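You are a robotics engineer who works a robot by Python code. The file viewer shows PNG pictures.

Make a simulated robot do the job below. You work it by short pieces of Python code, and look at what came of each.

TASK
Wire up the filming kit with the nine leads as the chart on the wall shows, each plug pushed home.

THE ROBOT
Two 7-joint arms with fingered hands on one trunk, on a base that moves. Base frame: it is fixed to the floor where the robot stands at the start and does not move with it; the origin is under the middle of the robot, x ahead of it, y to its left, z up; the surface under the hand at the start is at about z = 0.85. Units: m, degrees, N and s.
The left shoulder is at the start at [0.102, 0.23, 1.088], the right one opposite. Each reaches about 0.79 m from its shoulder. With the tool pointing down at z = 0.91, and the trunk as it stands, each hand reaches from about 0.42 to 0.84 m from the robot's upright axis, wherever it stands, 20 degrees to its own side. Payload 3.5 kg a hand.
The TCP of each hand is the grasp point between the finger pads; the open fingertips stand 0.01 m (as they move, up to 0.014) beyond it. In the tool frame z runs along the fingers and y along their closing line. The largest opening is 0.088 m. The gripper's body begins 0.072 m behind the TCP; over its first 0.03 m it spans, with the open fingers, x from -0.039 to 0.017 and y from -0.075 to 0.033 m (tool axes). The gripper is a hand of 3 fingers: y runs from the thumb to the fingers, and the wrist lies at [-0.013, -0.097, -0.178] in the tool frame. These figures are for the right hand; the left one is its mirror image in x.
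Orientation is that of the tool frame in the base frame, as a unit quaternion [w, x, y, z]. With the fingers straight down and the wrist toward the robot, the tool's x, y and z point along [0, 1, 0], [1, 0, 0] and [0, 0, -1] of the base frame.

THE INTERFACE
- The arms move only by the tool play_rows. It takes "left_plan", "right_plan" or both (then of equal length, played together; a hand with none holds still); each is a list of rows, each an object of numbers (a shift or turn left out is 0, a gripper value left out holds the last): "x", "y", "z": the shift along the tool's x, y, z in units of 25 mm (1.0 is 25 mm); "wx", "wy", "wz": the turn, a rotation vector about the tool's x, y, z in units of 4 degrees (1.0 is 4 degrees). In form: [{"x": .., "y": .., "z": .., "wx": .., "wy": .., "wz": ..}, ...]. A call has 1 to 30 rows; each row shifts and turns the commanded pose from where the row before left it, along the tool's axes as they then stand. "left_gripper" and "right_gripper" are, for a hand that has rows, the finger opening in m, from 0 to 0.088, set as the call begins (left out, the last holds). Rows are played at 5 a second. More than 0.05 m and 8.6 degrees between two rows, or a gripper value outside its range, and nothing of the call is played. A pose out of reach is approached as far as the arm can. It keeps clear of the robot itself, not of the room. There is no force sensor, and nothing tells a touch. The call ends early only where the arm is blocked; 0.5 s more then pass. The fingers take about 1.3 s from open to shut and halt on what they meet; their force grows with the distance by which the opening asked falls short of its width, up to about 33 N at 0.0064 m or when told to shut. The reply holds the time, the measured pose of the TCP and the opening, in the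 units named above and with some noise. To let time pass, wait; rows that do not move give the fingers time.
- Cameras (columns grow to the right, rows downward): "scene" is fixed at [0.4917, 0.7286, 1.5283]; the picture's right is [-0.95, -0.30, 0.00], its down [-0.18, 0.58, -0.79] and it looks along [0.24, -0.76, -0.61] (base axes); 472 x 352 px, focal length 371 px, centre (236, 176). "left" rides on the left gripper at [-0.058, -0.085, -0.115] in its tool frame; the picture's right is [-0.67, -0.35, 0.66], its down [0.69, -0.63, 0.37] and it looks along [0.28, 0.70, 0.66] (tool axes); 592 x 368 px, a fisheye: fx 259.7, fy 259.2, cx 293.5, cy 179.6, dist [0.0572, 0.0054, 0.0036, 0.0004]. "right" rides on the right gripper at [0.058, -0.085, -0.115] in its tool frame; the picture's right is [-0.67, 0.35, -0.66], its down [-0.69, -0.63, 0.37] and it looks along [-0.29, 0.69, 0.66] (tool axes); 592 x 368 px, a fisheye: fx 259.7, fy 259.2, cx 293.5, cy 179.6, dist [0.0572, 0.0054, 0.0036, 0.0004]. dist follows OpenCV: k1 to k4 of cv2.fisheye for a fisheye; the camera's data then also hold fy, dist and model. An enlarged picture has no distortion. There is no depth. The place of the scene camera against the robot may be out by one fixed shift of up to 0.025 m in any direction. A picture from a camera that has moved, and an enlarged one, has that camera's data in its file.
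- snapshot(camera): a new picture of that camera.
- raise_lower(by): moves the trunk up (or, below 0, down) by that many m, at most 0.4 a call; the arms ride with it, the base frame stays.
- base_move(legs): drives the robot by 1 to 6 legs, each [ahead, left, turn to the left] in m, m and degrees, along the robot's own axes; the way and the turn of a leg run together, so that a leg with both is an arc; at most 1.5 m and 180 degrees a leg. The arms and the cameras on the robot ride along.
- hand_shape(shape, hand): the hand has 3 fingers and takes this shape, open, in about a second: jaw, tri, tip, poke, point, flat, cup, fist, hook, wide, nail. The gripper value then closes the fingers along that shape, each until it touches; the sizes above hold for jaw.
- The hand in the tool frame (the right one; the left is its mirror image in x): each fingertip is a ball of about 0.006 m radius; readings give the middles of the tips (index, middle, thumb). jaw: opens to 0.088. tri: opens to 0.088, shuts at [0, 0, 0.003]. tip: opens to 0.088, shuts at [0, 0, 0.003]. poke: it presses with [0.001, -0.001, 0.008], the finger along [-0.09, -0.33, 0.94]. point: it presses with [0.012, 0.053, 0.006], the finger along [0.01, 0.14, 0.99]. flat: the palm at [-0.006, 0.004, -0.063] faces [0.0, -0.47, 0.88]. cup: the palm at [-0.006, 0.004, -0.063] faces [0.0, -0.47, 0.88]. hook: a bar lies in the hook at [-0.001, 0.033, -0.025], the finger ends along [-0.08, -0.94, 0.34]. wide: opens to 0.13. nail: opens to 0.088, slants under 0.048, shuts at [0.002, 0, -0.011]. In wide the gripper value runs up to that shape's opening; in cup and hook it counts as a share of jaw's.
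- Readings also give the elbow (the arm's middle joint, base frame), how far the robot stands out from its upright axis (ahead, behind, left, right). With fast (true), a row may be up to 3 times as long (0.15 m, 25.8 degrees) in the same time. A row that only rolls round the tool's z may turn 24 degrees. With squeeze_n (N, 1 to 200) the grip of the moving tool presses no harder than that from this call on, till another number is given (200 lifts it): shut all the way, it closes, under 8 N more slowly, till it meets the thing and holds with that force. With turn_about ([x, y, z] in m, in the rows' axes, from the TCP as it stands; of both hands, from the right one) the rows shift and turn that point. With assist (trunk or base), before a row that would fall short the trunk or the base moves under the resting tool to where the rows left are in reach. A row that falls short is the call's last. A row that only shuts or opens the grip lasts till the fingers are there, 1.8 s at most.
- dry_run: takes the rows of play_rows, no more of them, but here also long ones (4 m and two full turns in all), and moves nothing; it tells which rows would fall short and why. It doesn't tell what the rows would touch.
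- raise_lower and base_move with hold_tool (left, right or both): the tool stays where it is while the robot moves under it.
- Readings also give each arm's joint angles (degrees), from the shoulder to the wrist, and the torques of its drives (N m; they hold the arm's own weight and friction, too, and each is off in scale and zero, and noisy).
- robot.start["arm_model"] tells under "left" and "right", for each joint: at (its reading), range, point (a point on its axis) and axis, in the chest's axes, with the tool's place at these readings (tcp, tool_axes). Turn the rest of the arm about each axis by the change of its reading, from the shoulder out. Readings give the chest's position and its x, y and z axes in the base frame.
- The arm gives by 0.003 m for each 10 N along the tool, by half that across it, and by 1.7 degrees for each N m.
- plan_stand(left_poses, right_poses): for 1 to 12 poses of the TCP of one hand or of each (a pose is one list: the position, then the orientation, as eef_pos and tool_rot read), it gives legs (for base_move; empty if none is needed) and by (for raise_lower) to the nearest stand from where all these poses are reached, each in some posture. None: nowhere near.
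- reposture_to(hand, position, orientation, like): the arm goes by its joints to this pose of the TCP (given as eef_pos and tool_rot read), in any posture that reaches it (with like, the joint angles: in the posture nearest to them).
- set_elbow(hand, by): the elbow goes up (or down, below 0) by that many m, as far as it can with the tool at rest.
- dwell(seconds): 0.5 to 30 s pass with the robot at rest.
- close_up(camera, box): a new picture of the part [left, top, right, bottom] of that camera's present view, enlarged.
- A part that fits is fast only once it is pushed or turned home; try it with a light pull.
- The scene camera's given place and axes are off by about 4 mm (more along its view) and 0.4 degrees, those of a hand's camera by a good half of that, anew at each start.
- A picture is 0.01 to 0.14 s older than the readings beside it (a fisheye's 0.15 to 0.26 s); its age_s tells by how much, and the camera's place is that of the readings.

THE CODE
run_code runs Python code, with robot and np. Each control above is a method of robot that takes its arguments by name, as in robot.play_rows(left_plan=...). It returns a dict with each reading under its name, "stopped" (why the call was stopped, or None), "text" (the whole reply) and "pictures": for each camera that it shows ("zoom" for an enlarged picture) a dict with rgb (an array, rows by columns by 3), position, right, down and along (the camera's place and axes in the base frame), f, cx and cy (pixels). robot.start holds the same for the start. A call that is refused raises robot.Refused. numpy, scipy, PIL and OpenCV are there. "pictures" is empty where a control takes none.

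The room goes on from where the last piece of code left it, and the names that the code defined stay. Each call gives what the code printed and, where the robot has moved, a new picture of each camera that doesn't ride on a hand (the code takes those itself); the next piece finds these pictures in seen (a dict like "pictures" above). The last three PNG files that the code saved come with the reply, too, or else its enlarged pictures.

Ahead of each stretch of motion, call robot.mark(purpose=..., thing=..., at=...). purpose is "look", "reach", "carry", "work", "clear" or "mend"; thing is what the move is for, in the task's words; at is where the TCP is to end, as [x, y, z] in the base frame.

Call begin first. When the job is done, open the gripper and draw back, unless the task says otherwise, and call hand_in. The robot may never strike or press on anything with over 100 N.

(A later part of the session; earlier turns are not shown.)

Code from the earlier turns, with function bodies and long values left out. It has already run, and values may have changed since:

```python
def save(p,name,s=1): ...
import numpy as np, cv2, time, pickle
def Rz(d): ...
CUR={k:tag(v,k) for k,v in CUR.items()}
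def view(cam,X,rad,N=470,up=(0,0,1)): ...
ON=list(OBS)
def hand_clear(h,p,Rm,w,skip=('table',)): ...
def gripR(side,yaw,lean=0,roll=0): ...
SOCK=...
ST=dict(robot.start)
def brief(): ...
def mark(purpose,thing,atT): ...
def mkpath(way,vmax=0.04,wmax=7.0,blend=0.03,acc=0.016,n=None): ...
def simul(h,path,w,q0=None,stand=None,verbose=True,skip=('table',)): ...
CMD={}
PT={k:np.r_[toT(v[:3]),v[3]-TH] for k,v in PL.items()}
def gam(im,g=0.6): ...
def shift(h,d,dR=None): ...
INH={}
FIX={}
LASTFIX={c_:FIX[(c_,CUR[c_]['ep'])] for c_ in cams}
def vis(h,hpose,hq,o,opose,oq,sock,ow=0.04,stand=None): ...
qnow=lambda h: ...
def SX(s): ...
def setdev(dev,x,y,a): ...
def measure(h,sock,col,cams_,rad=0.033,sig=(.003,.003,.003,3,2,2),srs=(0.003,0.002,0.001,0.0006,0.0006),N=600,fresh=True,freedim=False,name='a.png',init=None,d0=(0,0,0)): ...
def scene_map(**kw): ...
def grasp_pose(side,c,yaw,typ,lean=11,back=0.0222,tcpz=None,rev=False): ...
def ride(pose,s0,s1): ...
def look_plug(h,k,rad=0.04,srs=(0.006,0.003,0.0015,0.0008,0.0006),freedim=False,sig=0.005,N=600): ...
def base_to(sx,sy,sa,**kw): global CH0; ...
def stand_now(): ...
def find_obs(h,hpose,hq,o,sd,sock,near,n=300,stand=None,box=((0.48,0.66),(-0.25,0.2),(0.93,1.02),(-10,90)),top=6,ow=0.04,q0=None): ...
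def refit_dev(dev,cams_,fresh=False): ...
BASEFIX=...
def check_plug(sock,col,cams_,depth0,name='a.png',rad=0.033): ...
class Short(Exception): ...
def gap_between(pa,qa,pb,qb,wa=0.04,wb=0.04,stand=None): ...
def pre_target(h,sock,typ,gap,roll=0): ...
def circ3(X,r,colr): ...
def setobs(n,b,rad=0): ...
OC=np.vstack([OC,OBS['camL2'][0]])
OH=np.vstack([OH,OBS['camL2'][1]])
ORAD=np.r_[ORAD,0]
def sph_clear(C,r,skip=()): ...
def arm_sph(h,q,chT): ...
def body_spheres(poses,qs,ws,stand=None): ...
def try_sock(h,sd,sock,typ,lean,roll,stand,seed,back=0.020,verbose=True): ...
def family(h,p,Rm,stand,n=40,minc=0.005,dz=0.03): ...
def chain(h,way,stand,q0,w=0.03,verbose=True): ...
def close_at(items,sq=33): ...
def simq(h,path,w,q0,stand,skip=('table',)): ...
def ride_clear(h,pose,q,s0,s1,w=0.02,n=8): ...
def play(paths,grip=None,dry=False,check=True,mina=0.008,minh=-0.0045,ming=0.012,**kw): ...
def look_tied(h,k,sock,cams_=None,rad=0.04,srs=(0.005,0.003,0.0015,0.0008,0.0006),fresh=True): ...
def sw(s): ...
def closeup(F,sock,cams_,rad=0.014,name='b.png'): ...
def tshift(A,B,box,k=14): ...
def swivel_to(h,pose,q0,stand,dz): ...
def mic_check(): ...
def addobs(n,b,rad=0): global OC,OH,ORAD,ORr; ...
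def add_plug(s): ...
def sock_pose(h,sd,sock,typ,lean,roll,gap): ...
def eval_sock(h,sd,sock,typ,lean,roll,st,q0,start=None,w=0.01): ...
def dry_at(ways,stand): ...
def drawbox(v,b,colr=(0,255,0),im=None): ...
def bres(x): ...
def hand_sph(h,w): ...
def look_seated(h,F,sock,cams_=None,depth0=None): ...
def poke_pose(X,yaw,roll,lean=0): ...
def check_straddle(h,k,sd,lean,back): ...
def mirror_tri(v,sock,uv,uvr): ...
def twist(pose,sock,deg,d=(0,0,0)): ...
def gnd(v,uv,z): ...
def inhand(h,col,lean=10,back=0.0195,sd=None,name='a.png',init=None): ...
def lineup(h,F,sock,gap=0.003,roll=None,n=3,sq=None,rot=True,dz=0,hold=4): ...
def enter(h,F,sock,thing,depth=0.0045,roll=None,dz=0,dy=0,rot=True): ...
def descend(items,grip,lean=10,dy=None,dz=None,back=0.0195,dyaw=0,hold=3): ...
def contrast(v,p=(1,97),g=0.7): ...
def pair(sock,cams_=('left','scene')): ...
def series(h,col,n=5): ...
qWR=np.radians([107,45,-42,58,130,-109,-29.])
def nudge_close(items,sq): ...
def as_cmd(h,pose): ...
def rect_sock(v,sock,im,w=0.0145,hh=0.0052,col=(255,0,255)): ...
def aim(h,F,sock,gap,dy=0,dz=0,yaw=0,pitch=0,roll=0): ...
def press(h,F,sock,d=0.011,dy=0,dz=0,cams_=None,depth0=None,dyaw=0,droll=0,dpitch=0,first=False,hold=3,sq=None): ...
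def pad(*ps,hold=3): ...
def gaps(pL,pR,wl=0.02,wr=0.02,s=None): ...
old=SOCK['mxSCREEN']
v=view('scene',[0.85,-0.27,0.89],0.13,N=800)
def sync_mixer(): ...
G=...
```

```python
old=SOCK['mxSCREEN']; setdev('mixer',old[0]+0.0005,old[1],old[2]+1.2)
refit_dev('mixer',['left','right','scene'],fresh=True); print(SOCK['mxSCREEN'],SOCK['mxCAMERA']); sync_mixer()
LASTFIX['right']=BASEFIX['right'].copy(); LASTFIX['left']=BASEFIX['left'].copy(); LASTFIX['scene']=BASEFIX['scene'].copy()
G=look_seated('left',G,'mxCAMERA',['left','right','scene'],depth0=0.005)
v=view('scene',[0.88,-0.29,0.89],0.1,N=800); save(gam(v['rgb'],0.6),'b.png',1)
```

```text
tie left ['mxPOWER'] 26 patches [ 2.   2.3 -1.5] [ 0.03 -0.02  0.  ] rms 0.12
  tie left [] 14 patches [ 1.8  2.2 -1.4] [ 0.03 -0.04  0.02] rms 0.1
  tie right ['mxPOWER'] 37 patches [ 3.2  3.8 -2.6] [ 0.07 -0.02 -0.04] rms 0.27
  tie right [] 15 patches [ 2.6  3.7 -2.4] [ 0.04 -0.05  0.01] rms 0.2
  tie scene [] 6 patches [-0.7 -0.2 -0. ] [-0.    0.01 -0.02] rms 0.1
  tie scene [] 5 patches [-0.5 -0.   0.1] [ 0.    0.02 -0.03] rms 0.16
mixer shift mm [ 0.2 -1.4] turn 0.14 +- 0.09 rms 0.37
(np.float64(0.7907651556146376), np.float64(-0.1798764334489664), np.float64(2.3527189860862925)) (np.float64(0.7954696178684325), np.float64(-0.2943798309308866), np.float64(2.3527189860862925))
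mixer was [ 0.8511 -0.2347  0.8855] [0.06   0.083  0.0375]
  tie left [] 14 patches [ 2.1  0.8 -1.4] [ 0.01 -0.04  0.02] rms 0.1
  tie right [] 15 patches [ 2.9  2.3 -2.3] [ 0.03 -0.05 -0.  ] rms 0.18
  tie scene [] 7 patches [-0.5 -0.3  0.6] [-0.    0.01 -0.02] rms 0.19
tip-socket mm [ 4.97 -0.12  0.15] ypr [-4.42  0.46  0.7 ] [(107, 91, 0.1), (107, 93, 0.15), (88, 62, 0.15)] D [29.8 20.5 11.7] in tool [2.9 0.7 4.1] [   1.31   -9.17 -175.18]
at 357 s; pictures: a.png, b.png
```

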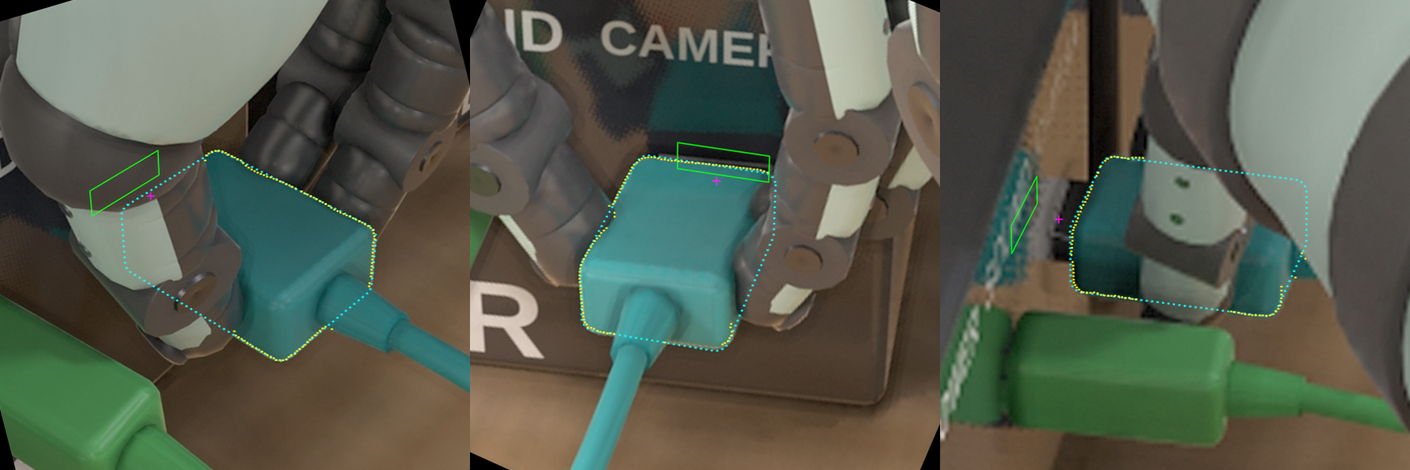

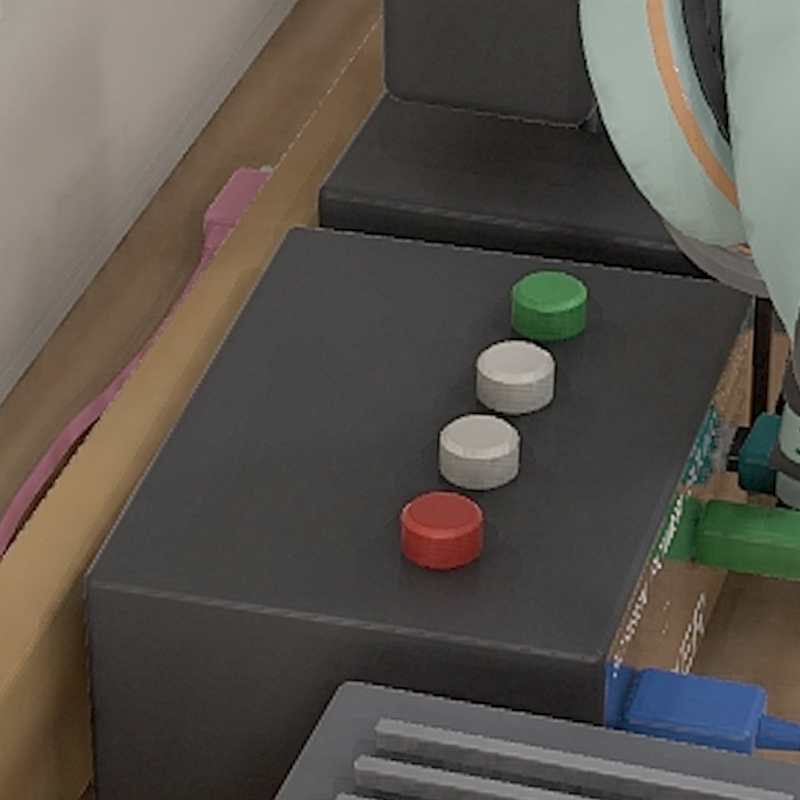

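```python
G=press('left',G,'mxCAMERA',0.006,dz=-0.0002,dy=-0.0017,dyaw=2.5,droll=-0.5,cams_=['left','right','scene'],first=True,hold=4,depth0=0.008)
```

```text
force [16.7  0.5 -1.5] w 0.0151 [[-0.0036, 0.0136, 0.0031], [0.0094, 0.0135, 0.0029], [-0.0021, -0.0134, 0.0024]]
  tie left [] 15 patches [ 0.7  0.9 -0.9] [ 0.04 -0.04  0.01] rms 0.11
  tie right [] 16 patches [ 2.7  2.3 -2.2] [ 0.02 -0.05 -0.  ] rms 0.17
  tie scene [] 10 patches [-0.7 -0.7  0.1] [-0.02  0.   -0.01] rms 0.15
tip-socket mm [9.16 0.21 0.09] ypr [0.05 0.65 0.56] [(102, 96, 0.07), (70, 55, 0.13), (58, 45, 0.2)] D [29.8 20.5 11.7] in tool [1.4 0.4 3.9] [  -0.97   -9.26 -174.59]
at 359 s; pictures: scene, a.png
```

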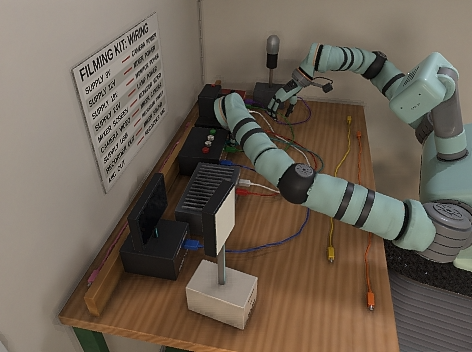

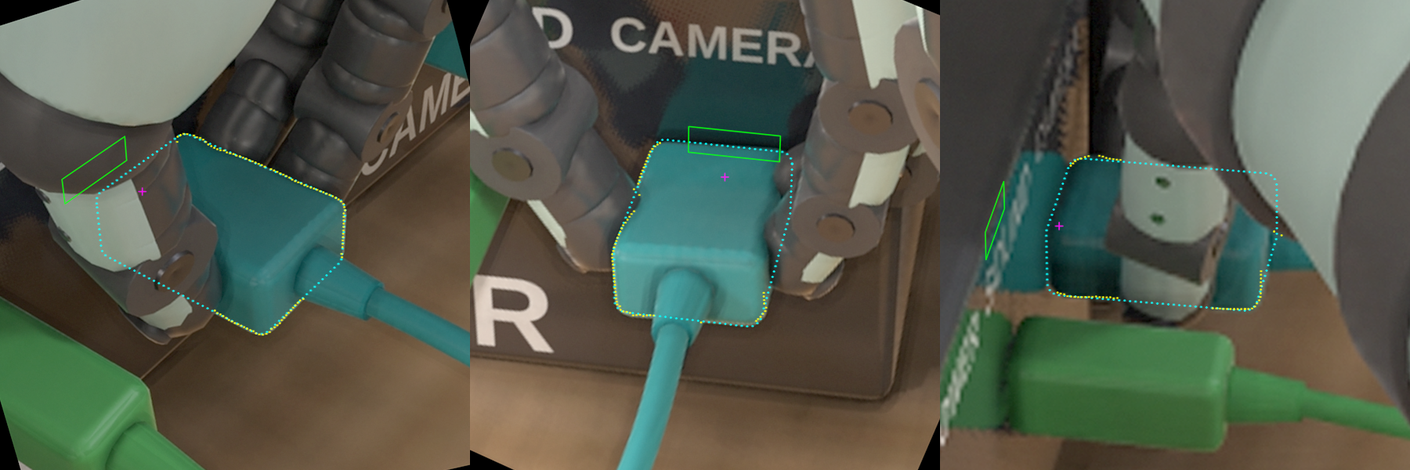

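```python
def release(h,sock,thing,unload,w,upv=(-0.04,0,0.058),dy=0):
    Rs=Rz(SOCK[sock][2]); t=shift(h,Rs@[-unload,dy,0]); t2=(t[0]+Rs@[-0.0012,0,0],t[1]); up=(t[0]+np.array(upv),t[1]); mark('clear',thing,up[0])
    pR=[t2,t2]+mkpath([t2,(t2[0]+Rs@[-0.008,0,0.028],t[1]),up],vmax=0.03)+[up]*3; simul(h,pR,w)
    play({h:[t]},check=False,minh=-0.008); play({h:pR},{h:w},minh=-0.008)
release('left','mxCAMERA','teal lead, left plug',0.0052,0.029)
G=check_plug('mxCAMERA','teal',['left','right','scene'],0.0089); add_plug('mxCAMERA')
refit_dev('mixer',['left','right','scene'],fresh=True); sync_mixer(); print(SOCK['mxPOWER'])
FIX[('scene',CUR['scene']['ep'])]=BASEFIX['scene'].copy(); save(scene_map(),'b.png',1)
```

```text
left 10 rows; hand (0.0011, 'p_mxSOUND', 25, 0) arm (0.0539, 'table', 1, 0) ikerr 0.0001 margin (30, 5, 3) q [126.  41. -70.  58. 134. -78. -11.] elbow [0.554 0.035 1.037]
  tie left [] 23 patches [ 2.   0.9 -1.3] [ 0.02 -0.04  0.02] rms 0.07
  tie right [] 17 patches [ 1.6  1.9 -2.1] [-0.01 -0.03  0.01] rms 0.15
  tie scene [] 7 patches [-0.6 -0.3  0.6] [-0.    0.01 -0.02] rms 0.18
tip-socket mm [ 9.1   0.1  -0.01] ypr [-0.44  0.5  -0.54] [(90, 88, 0.04), (130, 120, 0.1), (142, 124, 0.08)] D [29.8 20.5 11.7] in tool [  0.4 155.1  70.2] [ 120.7    -5.7  -172.06]
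  tie left ['mxPOWER'] 28 patches [ 2.2  0.8 -1.6] [ 0.02 -0.05  0.03] rms 0.1
  tie left [] 23 patches [ 2.   0.9 -1.3] [ 0.02 -0.04  0.02] rms 0.07
  tie right ['mxPOWER'] 38 patches [ 1.9  1.9 -2.5] [-0.01 -0.05  0.02] rms 0.25
  tie right [] 17 patches [ 1.5  1.8 -2. ] [-0.01 -0.03  0.01] rms 0.14
  tie scene [] 8 patches [-0.4 -0.2  0.5] [-0.01  0.02 -0.03] rms 0.13
  tie scene [] 7 patches [-0.5 -0.6  0.5] [-0.01  0.01 -0.02] rms 0.23
mixer shift mm [0.1 0.1] turn -0.03 +- 0.09 rms 0.31
mixer was [ 0.8531 -0.2347  0.8855] [0.06   0.083  0.0375]
(np.float64(0.7923983880060135), np.float64(-0.2179606146179563), np.float64(2.32032400911345))
at 362 s; pictures: scene, a.png, b.png
```

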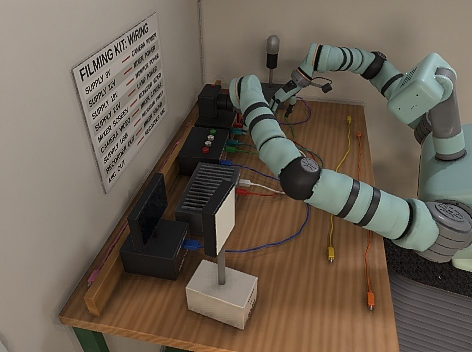

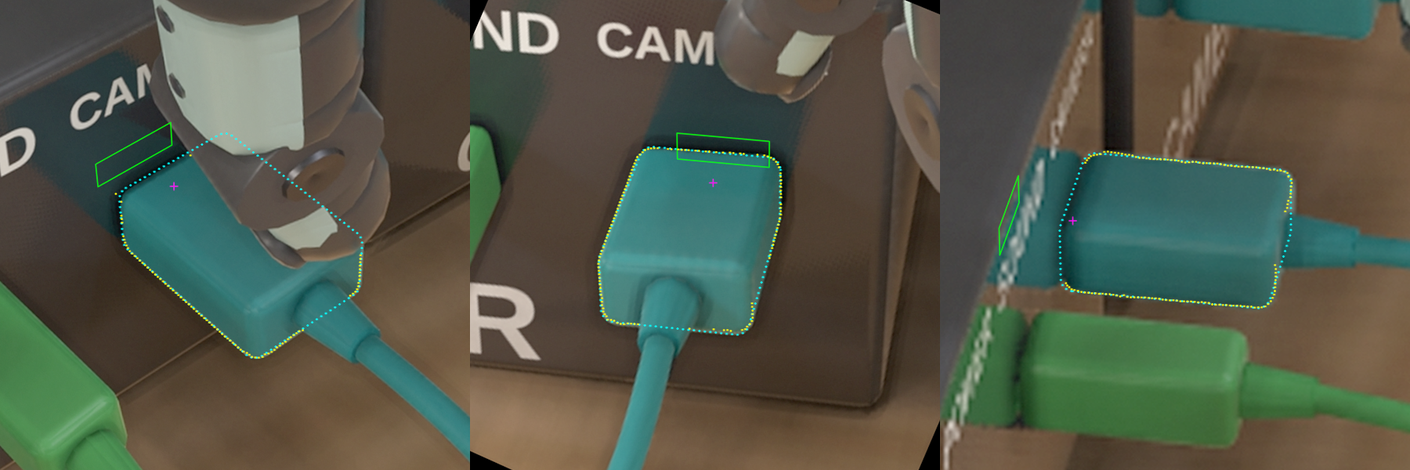

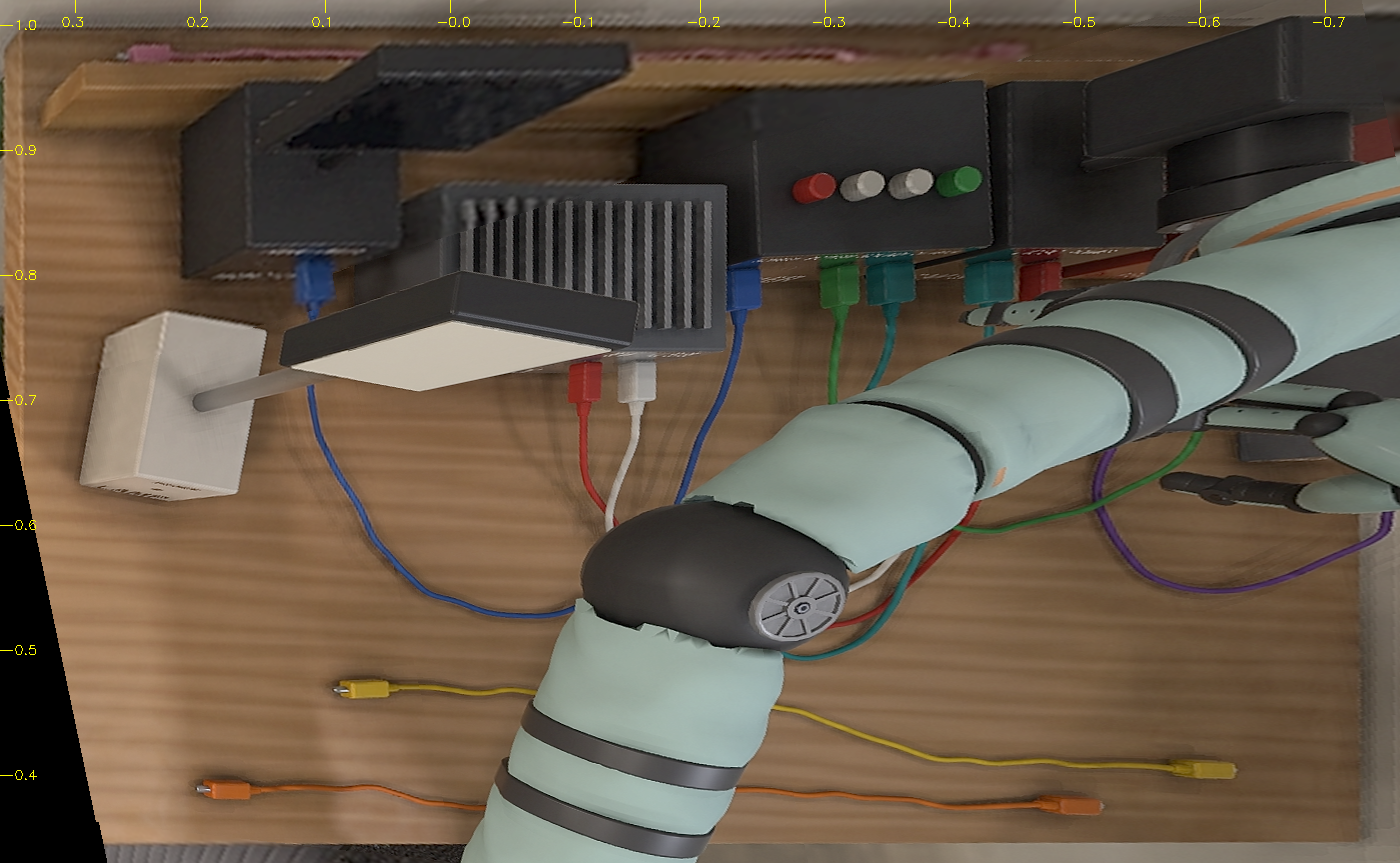

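```python
s0=stand_now(); qL=qnow('left'); qR=qnow('right')
PT['yellowL'][:2]=[.469,.068]; PT['yellowR'][:2]=[.405,-.597]
gL=grasp_pose('L',PT['yellowL'],PT['yellowL'][3],'dc',10,0.0195); gRr=grasp_pose('R',PT['yellowR'],PT['yellowR'][3],'dc',10,0.0195)
hL=(gL[0]+[0,0,0.055],gL[1]); hR=(gRr[0]+[0,0,0.055],gRr[1])
for s1 in [(-0.1,-0.15,-12),(-0.15,-0.15,-12),(-0.18,-0.15,-12),(-0.15,-0.1,-15),(-0.15,-0.05,-20),(-0.2,-0.15,-8),(-0.12,-0.08,-18),(-0.15,-0.12,-8)]:
    pr=ride(CMD['right'],s0,s1); pl_=ride(CMD['left'],s0,s1)
    wR=[pr,hR,gRr]; wL=[pl_,(hL[0]+[0.01,-0.05,0.02],gripR('L',75,10)),hL,gL]
    o=simq('right',mkpath(wR),0.03,qR,s1); print('==',s1,o[2],round(o[3],4),round(o[4]),np.degrees(o[0]).round(0),o[5].round(3))
    o=simq('left',mkpath(wL),0.03,qL,s1); print('   ',o[2],round(o[3],4),round(o[4]),np.degrees(o[0]).round(0),o[5].round(3))
```

```text
== (-0.1, -0.15, -12) (-0.0023, 'wallR', 6, 9) 0.0002 26 [112.  99. -76. 118.  98. -79.  63.] [ 0.054 -0.692  1.029]
    (0.1147, 'table', 3, 0) 0.0001 9 [ 141.  105. -103.  135.  100.  -93.   92.] [0.234 0.306 1.047]
== (-0.15, -0.15, -12) (0.0069, 'wallR', 6, 8) 0.0002 37 [112.  91. -76. 107.  98. -80.  61.] [ 0.05  -0.683  1.023]
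    (0.1305, 'table', 4, 0) 0.0001 20 [ 137.  100. -103.  124.   97.  -88.   85.] [0.208 0.29  1.052]
== (-0.18, -0.15, -12) (0.0158, 'wallR', 6, 8) 0.0002 43 [112.  85. -76.  99.  97. -80.  58.] [ 0.046 -0.674  1.018]
    (0.1376, 'table', 15, 15) 0.0002 27 [ 135.   96. -102.  117.   97.  -84.   81.] [0.193 0.279 1.054]
== (-0.15, -0.1, -15) (0.0493, 'wallR', 6, 9) 0.0001 43 [110.  88. -74.  98.  99. -76.  50.] [ 0.035 -0.641  1.016]
    (0.1277, 'table', 4, 0) 0.0001 18 [ 141.   96. -106.  126.   99.  -91.   94.] [0.241 0.308 1.062]
== (-0.15, -0.05, -20) (0.095, 'wallR', 6, 9) 0.0001 44 [109.  80. -72.  86. 101. -74.  39.] [ 0.027 -0.595  1.005]
    (0.1246, 'table', 4, 0) 0.0001 16 [ 144.   96. -108.  128.  101.  -96.  103.] [0.274 0.322 1.066]
== (-0.2, -0.15, -8) (0.0238, 'wallR', 6, 9) 0.0002 42 [111.  89. -76.  98.  98. -78.  56.] [ 0.043 -0.666  1.019]
    (0.1376, 'table', 15, 14) 0.0002 29 [ 135.   86. -103.  109.   97.  -80.   78.] [0.182 0.269 1.064]
== (-0.12, -0.08, -18) (0.0593, 'wallR', 6, 9) 0.0001 43 [109.  89. -73. 100. 100. -75.  48.] [ 0.032 -0.631  1.016]
    (0.1154, 'table', 3, 0) 0.0001 10 [ 144.  101. -107.  134.  102.  -98.  103.] [0.275 0.323 1.058]
== (-0.15, -0.12, -8) (0.0379, 'wallR', 6, 10) 0.0002 38 [109. 100. -76. 106.  99. -75.  53.] [ 0.038 -0.652  1.025]
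    (0.1358, 'table', 4, 0) 0.0001 24 [ 140.   86. -106.  120.   98.  -85.   91.] [0.226 0.298 1.076]
at 362 s; pictures: none, as the robot has not moved
```

```python
S6=(-0.15,-0.072,-16)
print(ride_clear('right',CMD['right'],qR,s0,S6,0.03),ride_clear('left',CMD['left'],qL,s0,S6,0.03))
for st in [(0.055,-0.05,-3),(0.055,-0.02,-3),(0.05,-0.04,2)]:
    eval_sock('left','L','12V','dc',10,0,st,qL); eval_sock('right','R','mxPOWER','dc',10,0,st,qWR)
mark('reach','yellow lead, both plugs',gL[0]); base_to(*S6); s1=stand_now()
wR=[CMD['right'],(hR[0]+[0.01,0.04,0.025],gripR('R',-90,10)),hR]; wL=[CMD['left'],(hL[0]+[0.015,-0.05,0.025],gripR('L',72,10)),hL]
pL=mkpath(wL); pR=mkpath(wR,n=len(pL)); pL=mkpath(wL,n=len(pR)); pL,pR=pad(pL,pR)
simul('right',pR,0.03); simul('left',pL,0.03)
if play({'right':pR,'left':pL},dry=True):
    play({'right':pR,'left':pL},{'right':0.03,'left':0.03}); brief()
    FL,i1=look_plug('left','yellowL'); FR,i2=look_plug('right','yellowR'); save(np.hstack([i1,i2]),'a.png',1.15)
```

```text
((0.1007, 'table', 0), (0.0791, 'wallR', 6)) ((0.0495, 'mixer', 12), (0.0621, 'table', 1))
lL 12V lean 10 roll 0 (0.055, -0.05, -3) face 0.0054 hand (0.0067, 'p_9V', 1) arm (0.0386, 'lampP', 11) e 0.0001 mg 28 [118.  56. -70.  81. 136. -77. -18.] [0.5  0.29 1.01]
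rR mxPOWER lean 10 roll 0 (0.055, -0.05, -3) face 0.0049 hand (0.0017, 'p_mxSCREEN', 1) arm (0.0442, 'camL2', 15) e 0.0 mg 28 [ 110.   41.  -40.   42.  135. -113.  -34.] [ 0.49 -0.37  0.97]
lL 12V lean 10 roll 0 (0.055, -0.02, -3) face 0.0054 hand (0.0067, 'p_9V', 1) arm (0.0342, 'lampP', 11) e 0.0001 mg 30 [120.  51. -71.  78. 134. -76. -16.] [0.51 0.29 1.02]
rR mxPOWER lean 10 roll 0 (0.055, -0.02, -3) face 0.0049 hand (0.0017, 'p_mxSCREEN', 1) arm (0.0442, 'camL2', 15) e 0.0001 mg 25 [ 110.   44.  -40.   40.  137. -116.  -36.] [ 0.49 -0.35  0.97]
lL 12V lean 10 roll 0 (0.05, -0.04, 2) face 0.0054 hand (0.0067, 'p_9V', 1) arm (0.0468, 'lampP', 11) e 0.0002 mg 27 [120.  44. -70.  70. 137. -79. -21.] [0.49 0.27 1.01]
rR mxPOWER lean 10 roll 0 (0.05, -0.04, 2) face 0.0049 hand (0.0017, 'p_mxSCREEN', 1) arm (0.0434, 'table', 2) e 0.0 mg 25 [ 105.   51.  -39.   50.  138. -114.  -31.] [ 0.5  -0.37  0.96]
stand [ -0.152  -0.074 -15.97 ] stopped None
right 18 rows; hand (0.1275, 'wallR', 41, 14) arm (0.0791, 'wallR', 6, 14) ikerr 0.0002 margin (44, 4, 0) q [115.  86. -72.  89. 107. -83.  43.] elbow [ 0.035 -0.611  1.028]
left 18 rows; hand (0.1704, 'p_USB', 13, 7) arm (0.1263, 'table', 4, 0) ikerr 0.0001 margin (22, 1, 12) q [ 148.   93. -104.  121.  110.  -99.   95.] elbow [0.25  0.313 1.082]
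DRY ok
t 367.5 stand [ -0.154  -0.074 -15.97 ] chest [-0.0476, -0.1023, 0.951]
  left [0.466  0.0619 0.9165] w 0.0316 q [143.5, 93.5, -99.0, 122.0, 109.5, -100.6, 96.0] elbow [0.249 0.317 1.082]
  right [ 0.4057 -0.59    0.9161] w 0.0287 q [112.9, 85.6, -69.5, 89.6, 106.1, -83.6, 43.7] elbow [ 0.031 -0.612  1.028]
yellowL [0.4696 0.0709 0.8556] [92.18 -0.    0.  ] [(146, 142, 0.09)] [29.9 12.7 12.2]
yellowR [ 0.4044 -0.5938  0.8556] [-91.73  -0.    -0.  ] [(137, 113, 0.1)] [29.9 12.7 12.2]
at 368 s; pictures: scene, a.png
```

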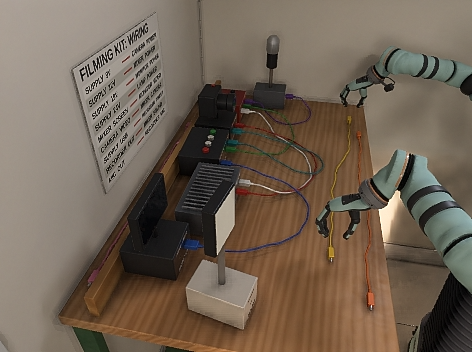

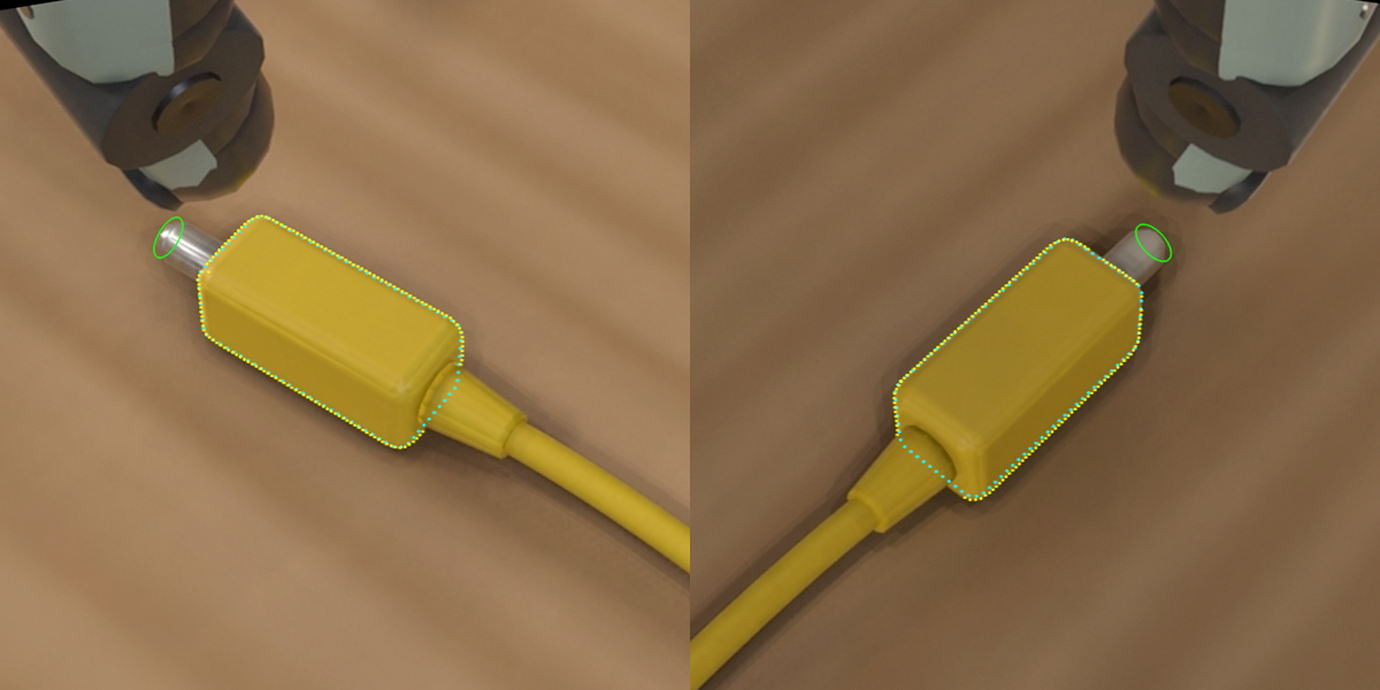

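```python
descend({'left':(FL,'L'),'right':(FR,'R')},{'left':0.028,'right':0.028},lean=10,dy={'left':0.001,'right':0.003},dz={'left':-0.0008,'right':-0.0006},back={'left':0.0182,'right':0.0185})
FL1,i1=check_straddle('left','yellowL','L',10,0.0202); FR1,i2=check_straddle('right','yellowR','R',10,0.0195); save(np.hstack([i1,i2]),'a.png',1.15)
```

```text
left d [ 0.0051  0.0048 -0.0561]
right d [ 0.0013  0.0006 -0.0557]
DRY ok
{'left': ([0.4725, 0.0674, 0.8605], [-1.6, 0.8, 0.2]), 'right': ([0.4063, -0.5912, 0.8606], [-3.7, 0.3, -0.4])}
yellowL [0.4713 0.0708 0.8556] [91.86 -0.    0.  ] [(94, 91, 0.08)] [29.9 12.7 12.2]
[(92, 91, 0.02)] [0.4703 0.07   0.8568] nominal [ 4.9 -0.6  5.5] in tool [ 1.5 -3.1  4.6] [  -0.3    -9.93 -179.92] [0.4735 0.0679 0.861 ]
tips in plug frame [[-6.8, -23.5, 0.1], [7.0, -23.5, 2.5], [-1.8, 17.3, 1.8]]
yellowR [ 0.4074 -0.5946  0.8556] [-90.94  -0.    -0.  ] [(115, 65, 0.22)] [29.9 12.7 12.2]
[(113, 108, 0.05)] [ 0.4052 -0.5928  0.8583] nominal [-4.2 -3.   5.4] in tool [-2.1 -2.9  3.4] [ 179.3   -10.06 -179.8 ] [ 0.4081 -0.5902  0.8612]
tips in plug frame [[-6.8, 23.6, -1.2], [7.0, 23.4, 1.2], [-2.5, -17.8, 0.5]]
at 370 s; pictures: scene, a.png
```

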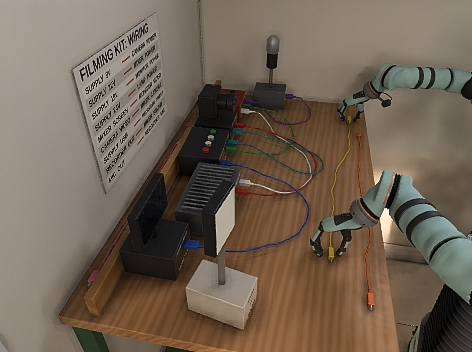

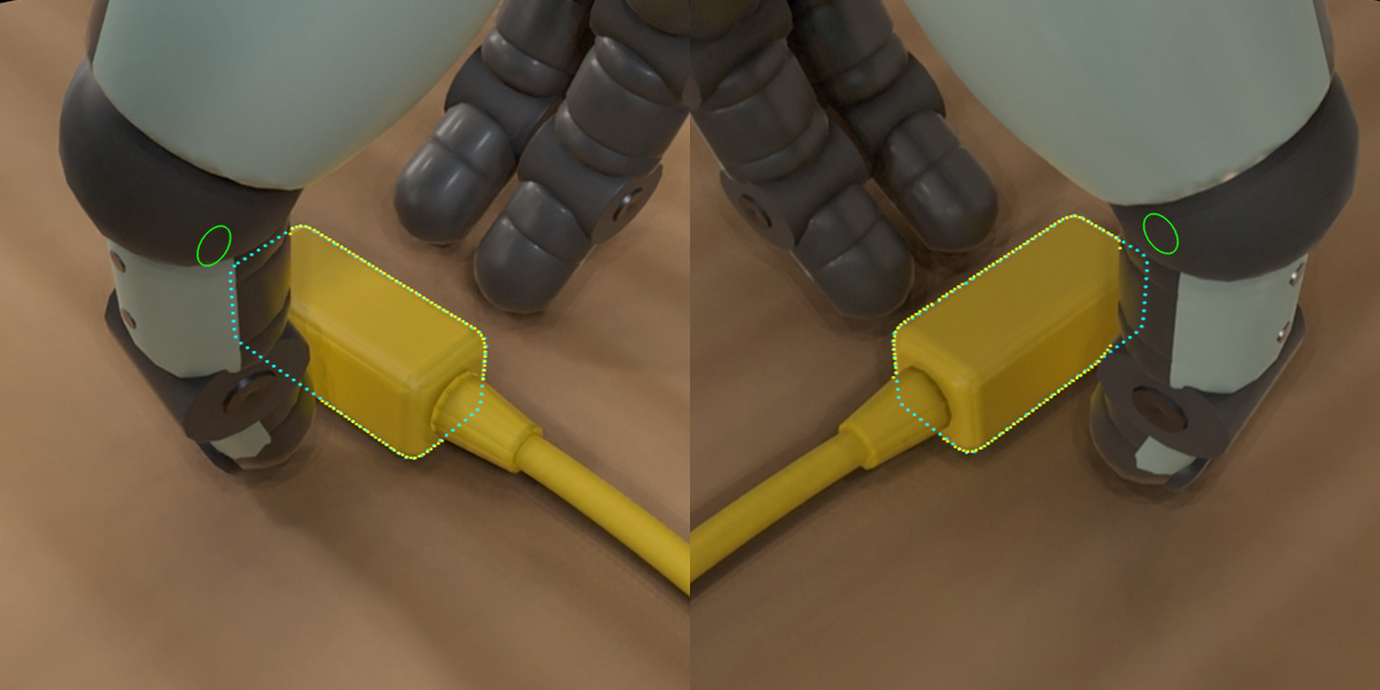

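```python
nudge_close({'left':(FL1,[-0.0028,0.002,0.0002]),'right':(FR1,[-0.0028,0.0,0.0002])},18)
GL,i1=inhand('left','yellow',10,0.0202); GR,i2=inhand('right','yellow',10,0.0195); save(np.hstack([i1,i2]),'a.png',1.15); print(ST['left_fingertips'],ST['right_fingertips'])
```

```text
{'left': (0.005, [0.469, 0.0644, 0.8613]), 'right': (0.0051, [0.4062, -0.5875, 0.8623])}
left [(53, 51, 0.03)] nominal [ 4.9 -0.6  5.5] [  0. -10. 180.] in tool [ 3.5 -1.6  4.8] [  0.25 -11.62 179.49] w 0.005
right [(55, 54, 0.06)] nominal [-4.2 -3.   5.4] [180. -10. 180.] in tool [-4.1 -4.6  4. ] [179.65 -11.95 179.95] w 0.0051
[[-0.0065, 0.0077, 0.0036], [0.008, 0.0075, 0.0044], [-0.0007, -0.0116, 0.0038]] [[0.0067, 0.0078, 0.0043], [-0.0105, 0.0091, 0.0029], [-0.0005, -0.0119, 0.0032]]
at 373 s; pictures: scene, a.png
```

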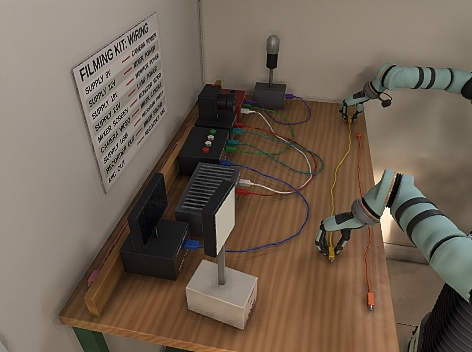

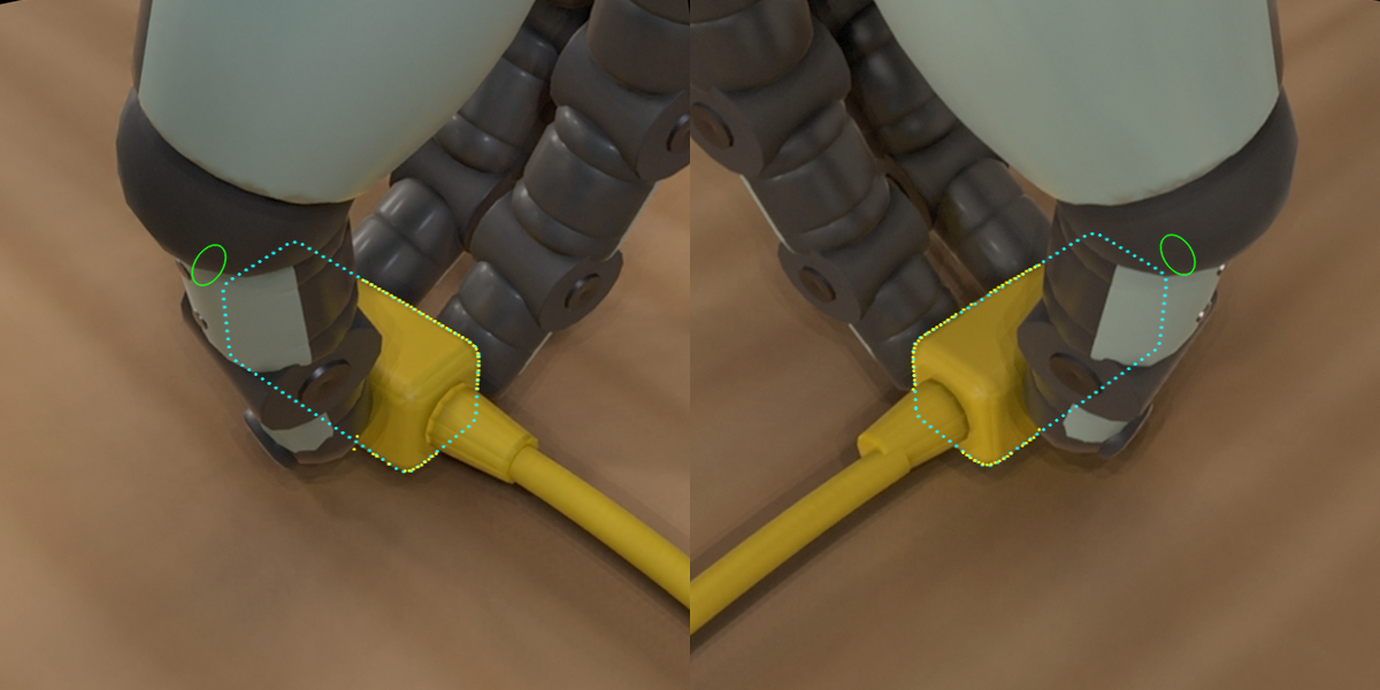

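```python
s0=stand_now(); S7=(0.055,-0.04,-2); cL=CMD['left']; cR=CMD['right']
eL=ride((np.array([0.625,0.075,1.01]),gripR('L',50,10)),S7,s0); eR=ride((np.array([0.665,-0.425,1.01]),gripR('R',-45,10)),S7,s0); print(eL[0],eR[0])
wL=[cL,(cL[0]+[0.0,-0.012,0.06],cL[1]),eL]; wR=[cR,(cR[0]+[0.0,0.008,0.06],cR[1]),eR]
pL=mkpath(wL,vmax=0.03); pR=mkpath(wR,vmax=0.03,n=len(pL)); pL=mkpath(wL,vmax=0.03,n=len(pR))
q1=simul('left',pL,0.01); q2=simul('right',pR,0.01)
print(ride_clear('left',eL,q1,s0,S7),ride_clear('right',eR,q2,s0,S7))
mark('carry','yellow lead',[0.69,-0.027,0.895])
play({'left':pL,'right':pR},{'left':0.0,'right':0.0},squeeze_n=13); brief(); print(ST['left_fingertips'],ST['right_fingertips'])
GL,i1=inhand('left','yellow',init=INH['left']); GR,i2=inhand('right','yellow',init=INH['right']); save(np.hstack([i1,i2]),'a.png',1.0)
```

```text
[ 0.4265 -0.0994  1.01  ] [ 0.3446 -0.5943  1.01  ]
left 12 rows; hand (0.1836, 'lampB', 15, 0) arm (0.1457, 'table', 15, 0) ikerr 0.0001 margin (21, 1, 4) q [146.  76. -85. 106. 125. -86.  50.] elbow [0.287 0.238 1.114]
right 12 rows; hand (0.0633, 'wallR', 41, 11) arm (0.0637, 'wallR', 15, 11) ikerr 0.0002 margin (23, 5, 11) q [119.  91. -61.  78. 141. -98.   1.] elbow [ 0.003 -0.614  1.044]
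((0.1034, 'lampP', 36), (0.105, 'table', 0)) ((0.0633, 'wallR', 41), (0.0637, 'wallR', 15))
t 376.0 stand [ -0.153  -0.075 -15.97 ] chest [-0.0466, -0.103, 0.9503]
  left [ 0.4261 -0.099   1.0123] w 0.0051 q [146.0, 76.4, -84.4, 108.1, 125.1, -85.4, 50.7] elbow [0.28  0.241 1.12 ]
  right [ 0.3457 -0.592   1.0096] w 0.0052 q [116.6, 91.5, -59.2, 80.2, 140.3, -98.3, 1.9] elbow [-0.004 -0.617  1.042]
[[-0.0031, 0.0084, 0.003], [0.0093, 0.0075, 0.0039], [-0.0009, -0.0112, 0.0026]] [[0.006, 0.0085, 0.0047], [-0.0091, 0.0098, 0.0028], [0.0015, -0.0113, 0.0026]]
left [(55, 52, 0.1)] nominal [ 3.5 -1.6  4.8] [  0.25 -11.62 179.49] in tool [ 4.3 -0.8  5.8] [ -1.54 -14.79 179.51] w 0.0051
right [(66, 64, 0.05)] nominal [-4.1 -4.6  4. ] [179.65 -11.95 179.95] in tool [-3.8 -4.3  4.8] [179.78 -12.5  179.83] w 0.0052
at 376 s; pictures: scene, a.png
```

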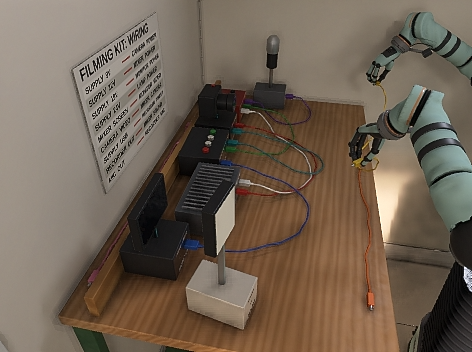

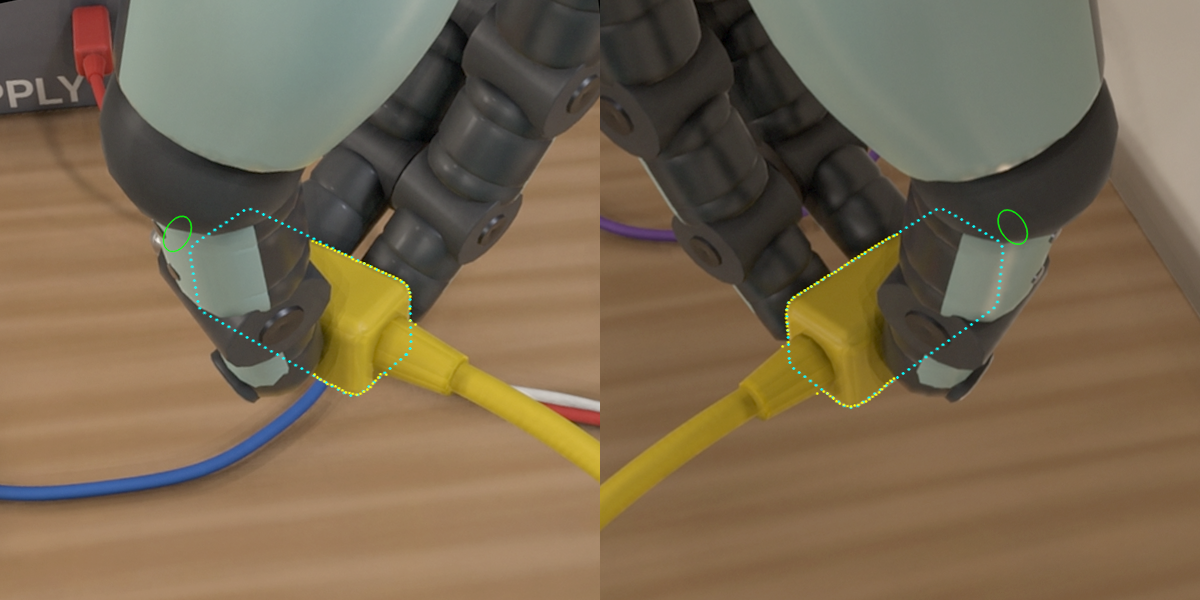

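```python
base_to(*S7); s1=stand_now(); qL=qnow('left'); qR=qnow('right')
GR,i2=inhand('right','yellow',init=INH['right'])
pre=pre_target('right','mxPOWER','dc',0.007,roll=3); cR=CMD['right']; print(pre[0])
wR=[cR,(pre[0]+[-0.04,-0.01,0.035],pre[1]),(pre[0]+[-0.012,0,0.004],pre[1]),pre]
pR=mkpath(wR,vmax=0.03); qa=simul('right',pR,0.007)
for roll in (0,3,6):
    p_=pre_target('right','mxPOWER','dc',-0.009,roll=roll); print(roll,hand_clear('right',p_[0]+BASEFIX['right'][:3]*0,p_[1],0.007,('table','mixer')),hand_clear('right',p_[0],p_[1],0.02,('table','mixer')))
out=find_obs('right',pre,qa,'left','L','mxPOWER',np.array([.65,-.08,.96]),n=900,stand=s1,box=((0.56,0.68),(-0.2,-0.03),(0.94,1.0),(10,75)),q0=qL,ow=0.01,top=8)
```

```text
stand [ 0.057 -0.044 -2.67 ] stopped None
right [(62, 61, 0.03)] nominal [-3.8 -4.3  4.8] [179.78 -12.5  179.83] in tool [-3.4 -5.   3.8] [179.35 -12.86 179.27] w 0.0052
[ 0.7565 -0.2174  0.8935]
right 11 rows; hand (0.007, 'p_mxSCREEN', 13, 10) arm (0.0458, 'camL2', 15, 10) ikerr 0.0002 margin (16, 5, 7) q [109.  54. -56.  58. 145. -96. -39.] elbow [ 0.473 -0.416  0.979]
0 (0.003, 'p_mxSCREEN', 1) (-0.0007, 'p_mxSCREEN', 1)
3 (0.0042, 'p_mxSCREEN', 1) (0.0008, 'p_mxSCREEN', 1)
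6 (0.0054, 'p_mxSCREEN', 1) (0.0024, 'p_mxSCREEN', 1)
0.0056 [ 0.658 -0.117  0.948] 74 {'scene': [0.013, 0.0063], 'other': [0.0044, 0.0039], 'px': [323.0, 87.0], 'dist': np.float64(0.29), 'graze': 54, 'elev': 34}
0.0056 [ 0.662 -0.128  0.951] 69 {'scene': [0.013, 0.0063], 'other': [0.0045, 0.0041], 'px': [314.0, 107.0], 'dist': np.float64(0.29), 'graze': 53, 'elev': 34}
0.0056 [ 0.635 -0.128  0.97 ] 66 {'scene': [0.013, 0.0063], 'other': [0.0046, 0.004], 'px': [307.0, 117.0], 'dist': np.float64(0.33), 'graze': 54, 'elev': 34}
0.0056 [ 0.635 -0.133  0.961] 74 {'scene': [0.013, 0.0063], 'other': [0.0065, 0.0047], 'px': [313.0, 103.0], 'dist': np.float64(0.32), 'graze': 55, 'elev': 34}
0.0055 [ 0.646 -0.136  0.949] 69 {'scene': [0.013, 0.0063], 'other': [0.0058, 0.0042], 'px': [302.0, 112.0], 'dist': np.float64(0.3), 'graze': 56, 'elev': 33}
0.0055 [ 0.655 -0.14   0.961] 64 {'scene': [0.013, 0.0063], 'other': [0.005, 0.0044], 'px': [306.0, 128.0], 'dist': np.float64(0.31), 'graze': 53, 'elev': 35}
0.0055 [ 0.642 -0.14   0.974] 61 {'scene': [0.013, 0.0063], 'other': [0.0044, 0.0043], 'px': [304.0, 136.0], 'dist': np.float64(0.33), 'graze': 53, 'elev': 35}
0.0054 [ 0.63  -0.139  0.988] 69 {'scene': [0.013, 0.0063], 'other': [0.0041, 0.0052], 'px': [316.0, 125.0], 'dist': np.float64(0.34), 'graze': 52, 'elev': 37}
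at 378 s; pictures: scene, 2042_zoom.png
```

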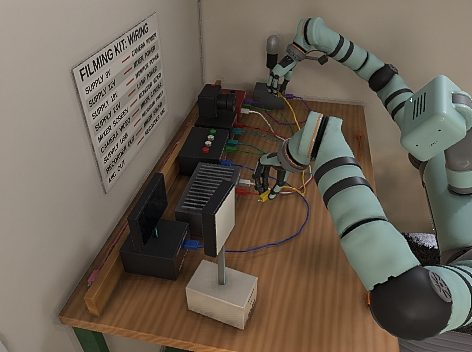

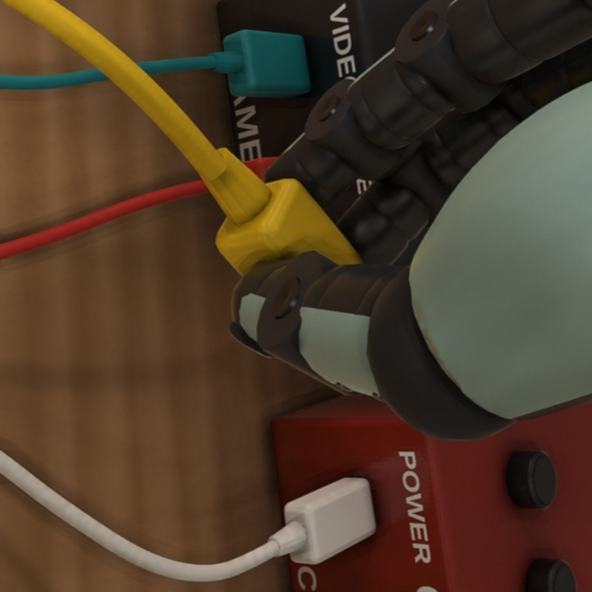

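```python
pre=pre_target('right','mxPOWER','dc',0.006,roll=5); obsL=(np.array([0.638,-0.125,0.962]),gripR('L',66,10))
wR=[cR,(pre[0]+[-0.04,-0.01,0.035],pre[1]),(pre[0]+[-0.012,0,0.004],pre[1]),pre]
pR=mkpath(wR,vmax=0.03); pL=mkpath([CMD['left'],obsL],n=len(pR)); pL,pR=pad(pL,pR); qa=simul('right',pR,0.007); ql=simul('left',pL,0.01)
print(gaps(pL,pR,0.01,0.01),vis('right',pre,qa,'left',obsL,ql,'mxPOWER',0.01))
mark('carry','yellow lead, right plug',pre[0])
if play({'right':pR,'left':pL},dry=True):
    play({'right':pR,'left':pL}); brief()
    LASTFIX['right']=BASEFIX['right'].copy(); LASTFIX['left']=BASEFIX['left'].copy(); LASTFIX['scene']=BASEFIX['scene'].copy()
    F=measure('right','mxPOWER','yellow',['right','left','scene']); print(ST['right_fingertips'])
```

```text
right 14 rows; hand (0.0079, 'p_mxSCREEN', 13, 10) arm (0.0402, 'camL2', 15, 10) ikerr 0.0002 margin (16, 5, 7) q [109.  54. -55.  57. 147. -95. -41.] elbow [ 0.472 -0.418  0.976]
left 14 rows; hand (0.0695, 'p_USB', 12, 10) arm (0.1015, 'table', 0, 0) ikerr 0.0001 margin (19, 1, 7) q [151.  38. -94.  88. 117. -87.  84.] elbow [0.465 0.174 1.143]
[0.358, 0.358, 0.321, 0.274, 0.227, 0.182, 0.138, 0.099, 0.079, 0.08, 0.083, 0.083, 0.083, 0.083] {'scene': [0.0122, 0.0055], 'other': [0.0043, 0.0031], 'px': [305.0, 112.0], 'dist': np.float64(0.32), 'graze': 54, 'elev': 33}
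DRY ok
t 381.3 stand [ 0.058 -0.044 -2.67 ] chest [0.1606, -0.0276, 0.9485]
  left [ 0.639  -0.1254  0.9636] w 0.0046 q [151.6, 38.2, -93.8, 87.9, 117.8, -87.0, 84.1] elbow [0.461 0.174 1.146]
  right [ 0.7581 -0.2167  0.8932] w 0.007 q [108.0, 55.0, -54.5, 59.2, 145.9, -94.2, -39.9] elbow [ 0.47  -0.421  0.98 ]
  tie right [] 20 patches [ 1.3  4.5 -2.5] [ 0.   -0.07 -0.05] rms 0.19
  tie left [] 15 patches [ 1.2  1.1 -1.8] [ 0.03 -0.01  0.05] rms 0.12
  NOT TIED scene
  sigma tip mm [0.1  0.2  0.15] deg [0.7 0.3 0.3] fix {'left': [1.4, 1.1, -1.9], 'right': [1.3, 4.6, -2.6], 'scene': [-0.3, -0.6, 0.3]}
tip-socket mm [-3.05  0.3  -1.16] ypr [-4.33 -1.72  3.82] [(70, 69, 0.07), (89, 82, 0.05), (28, 24, 0.07)] D [29.9 12.7 12.2] in tool [-3.9 -4.5  4.1] [-176.38  -10.82  176.98]
[[0.0046, 0.0082, 0.0034], [-0.0088, 0.0085, 0.0031], [0.0007, -0.0127, 0.0026]]
at 382 s; pictures: scene, a.png
```

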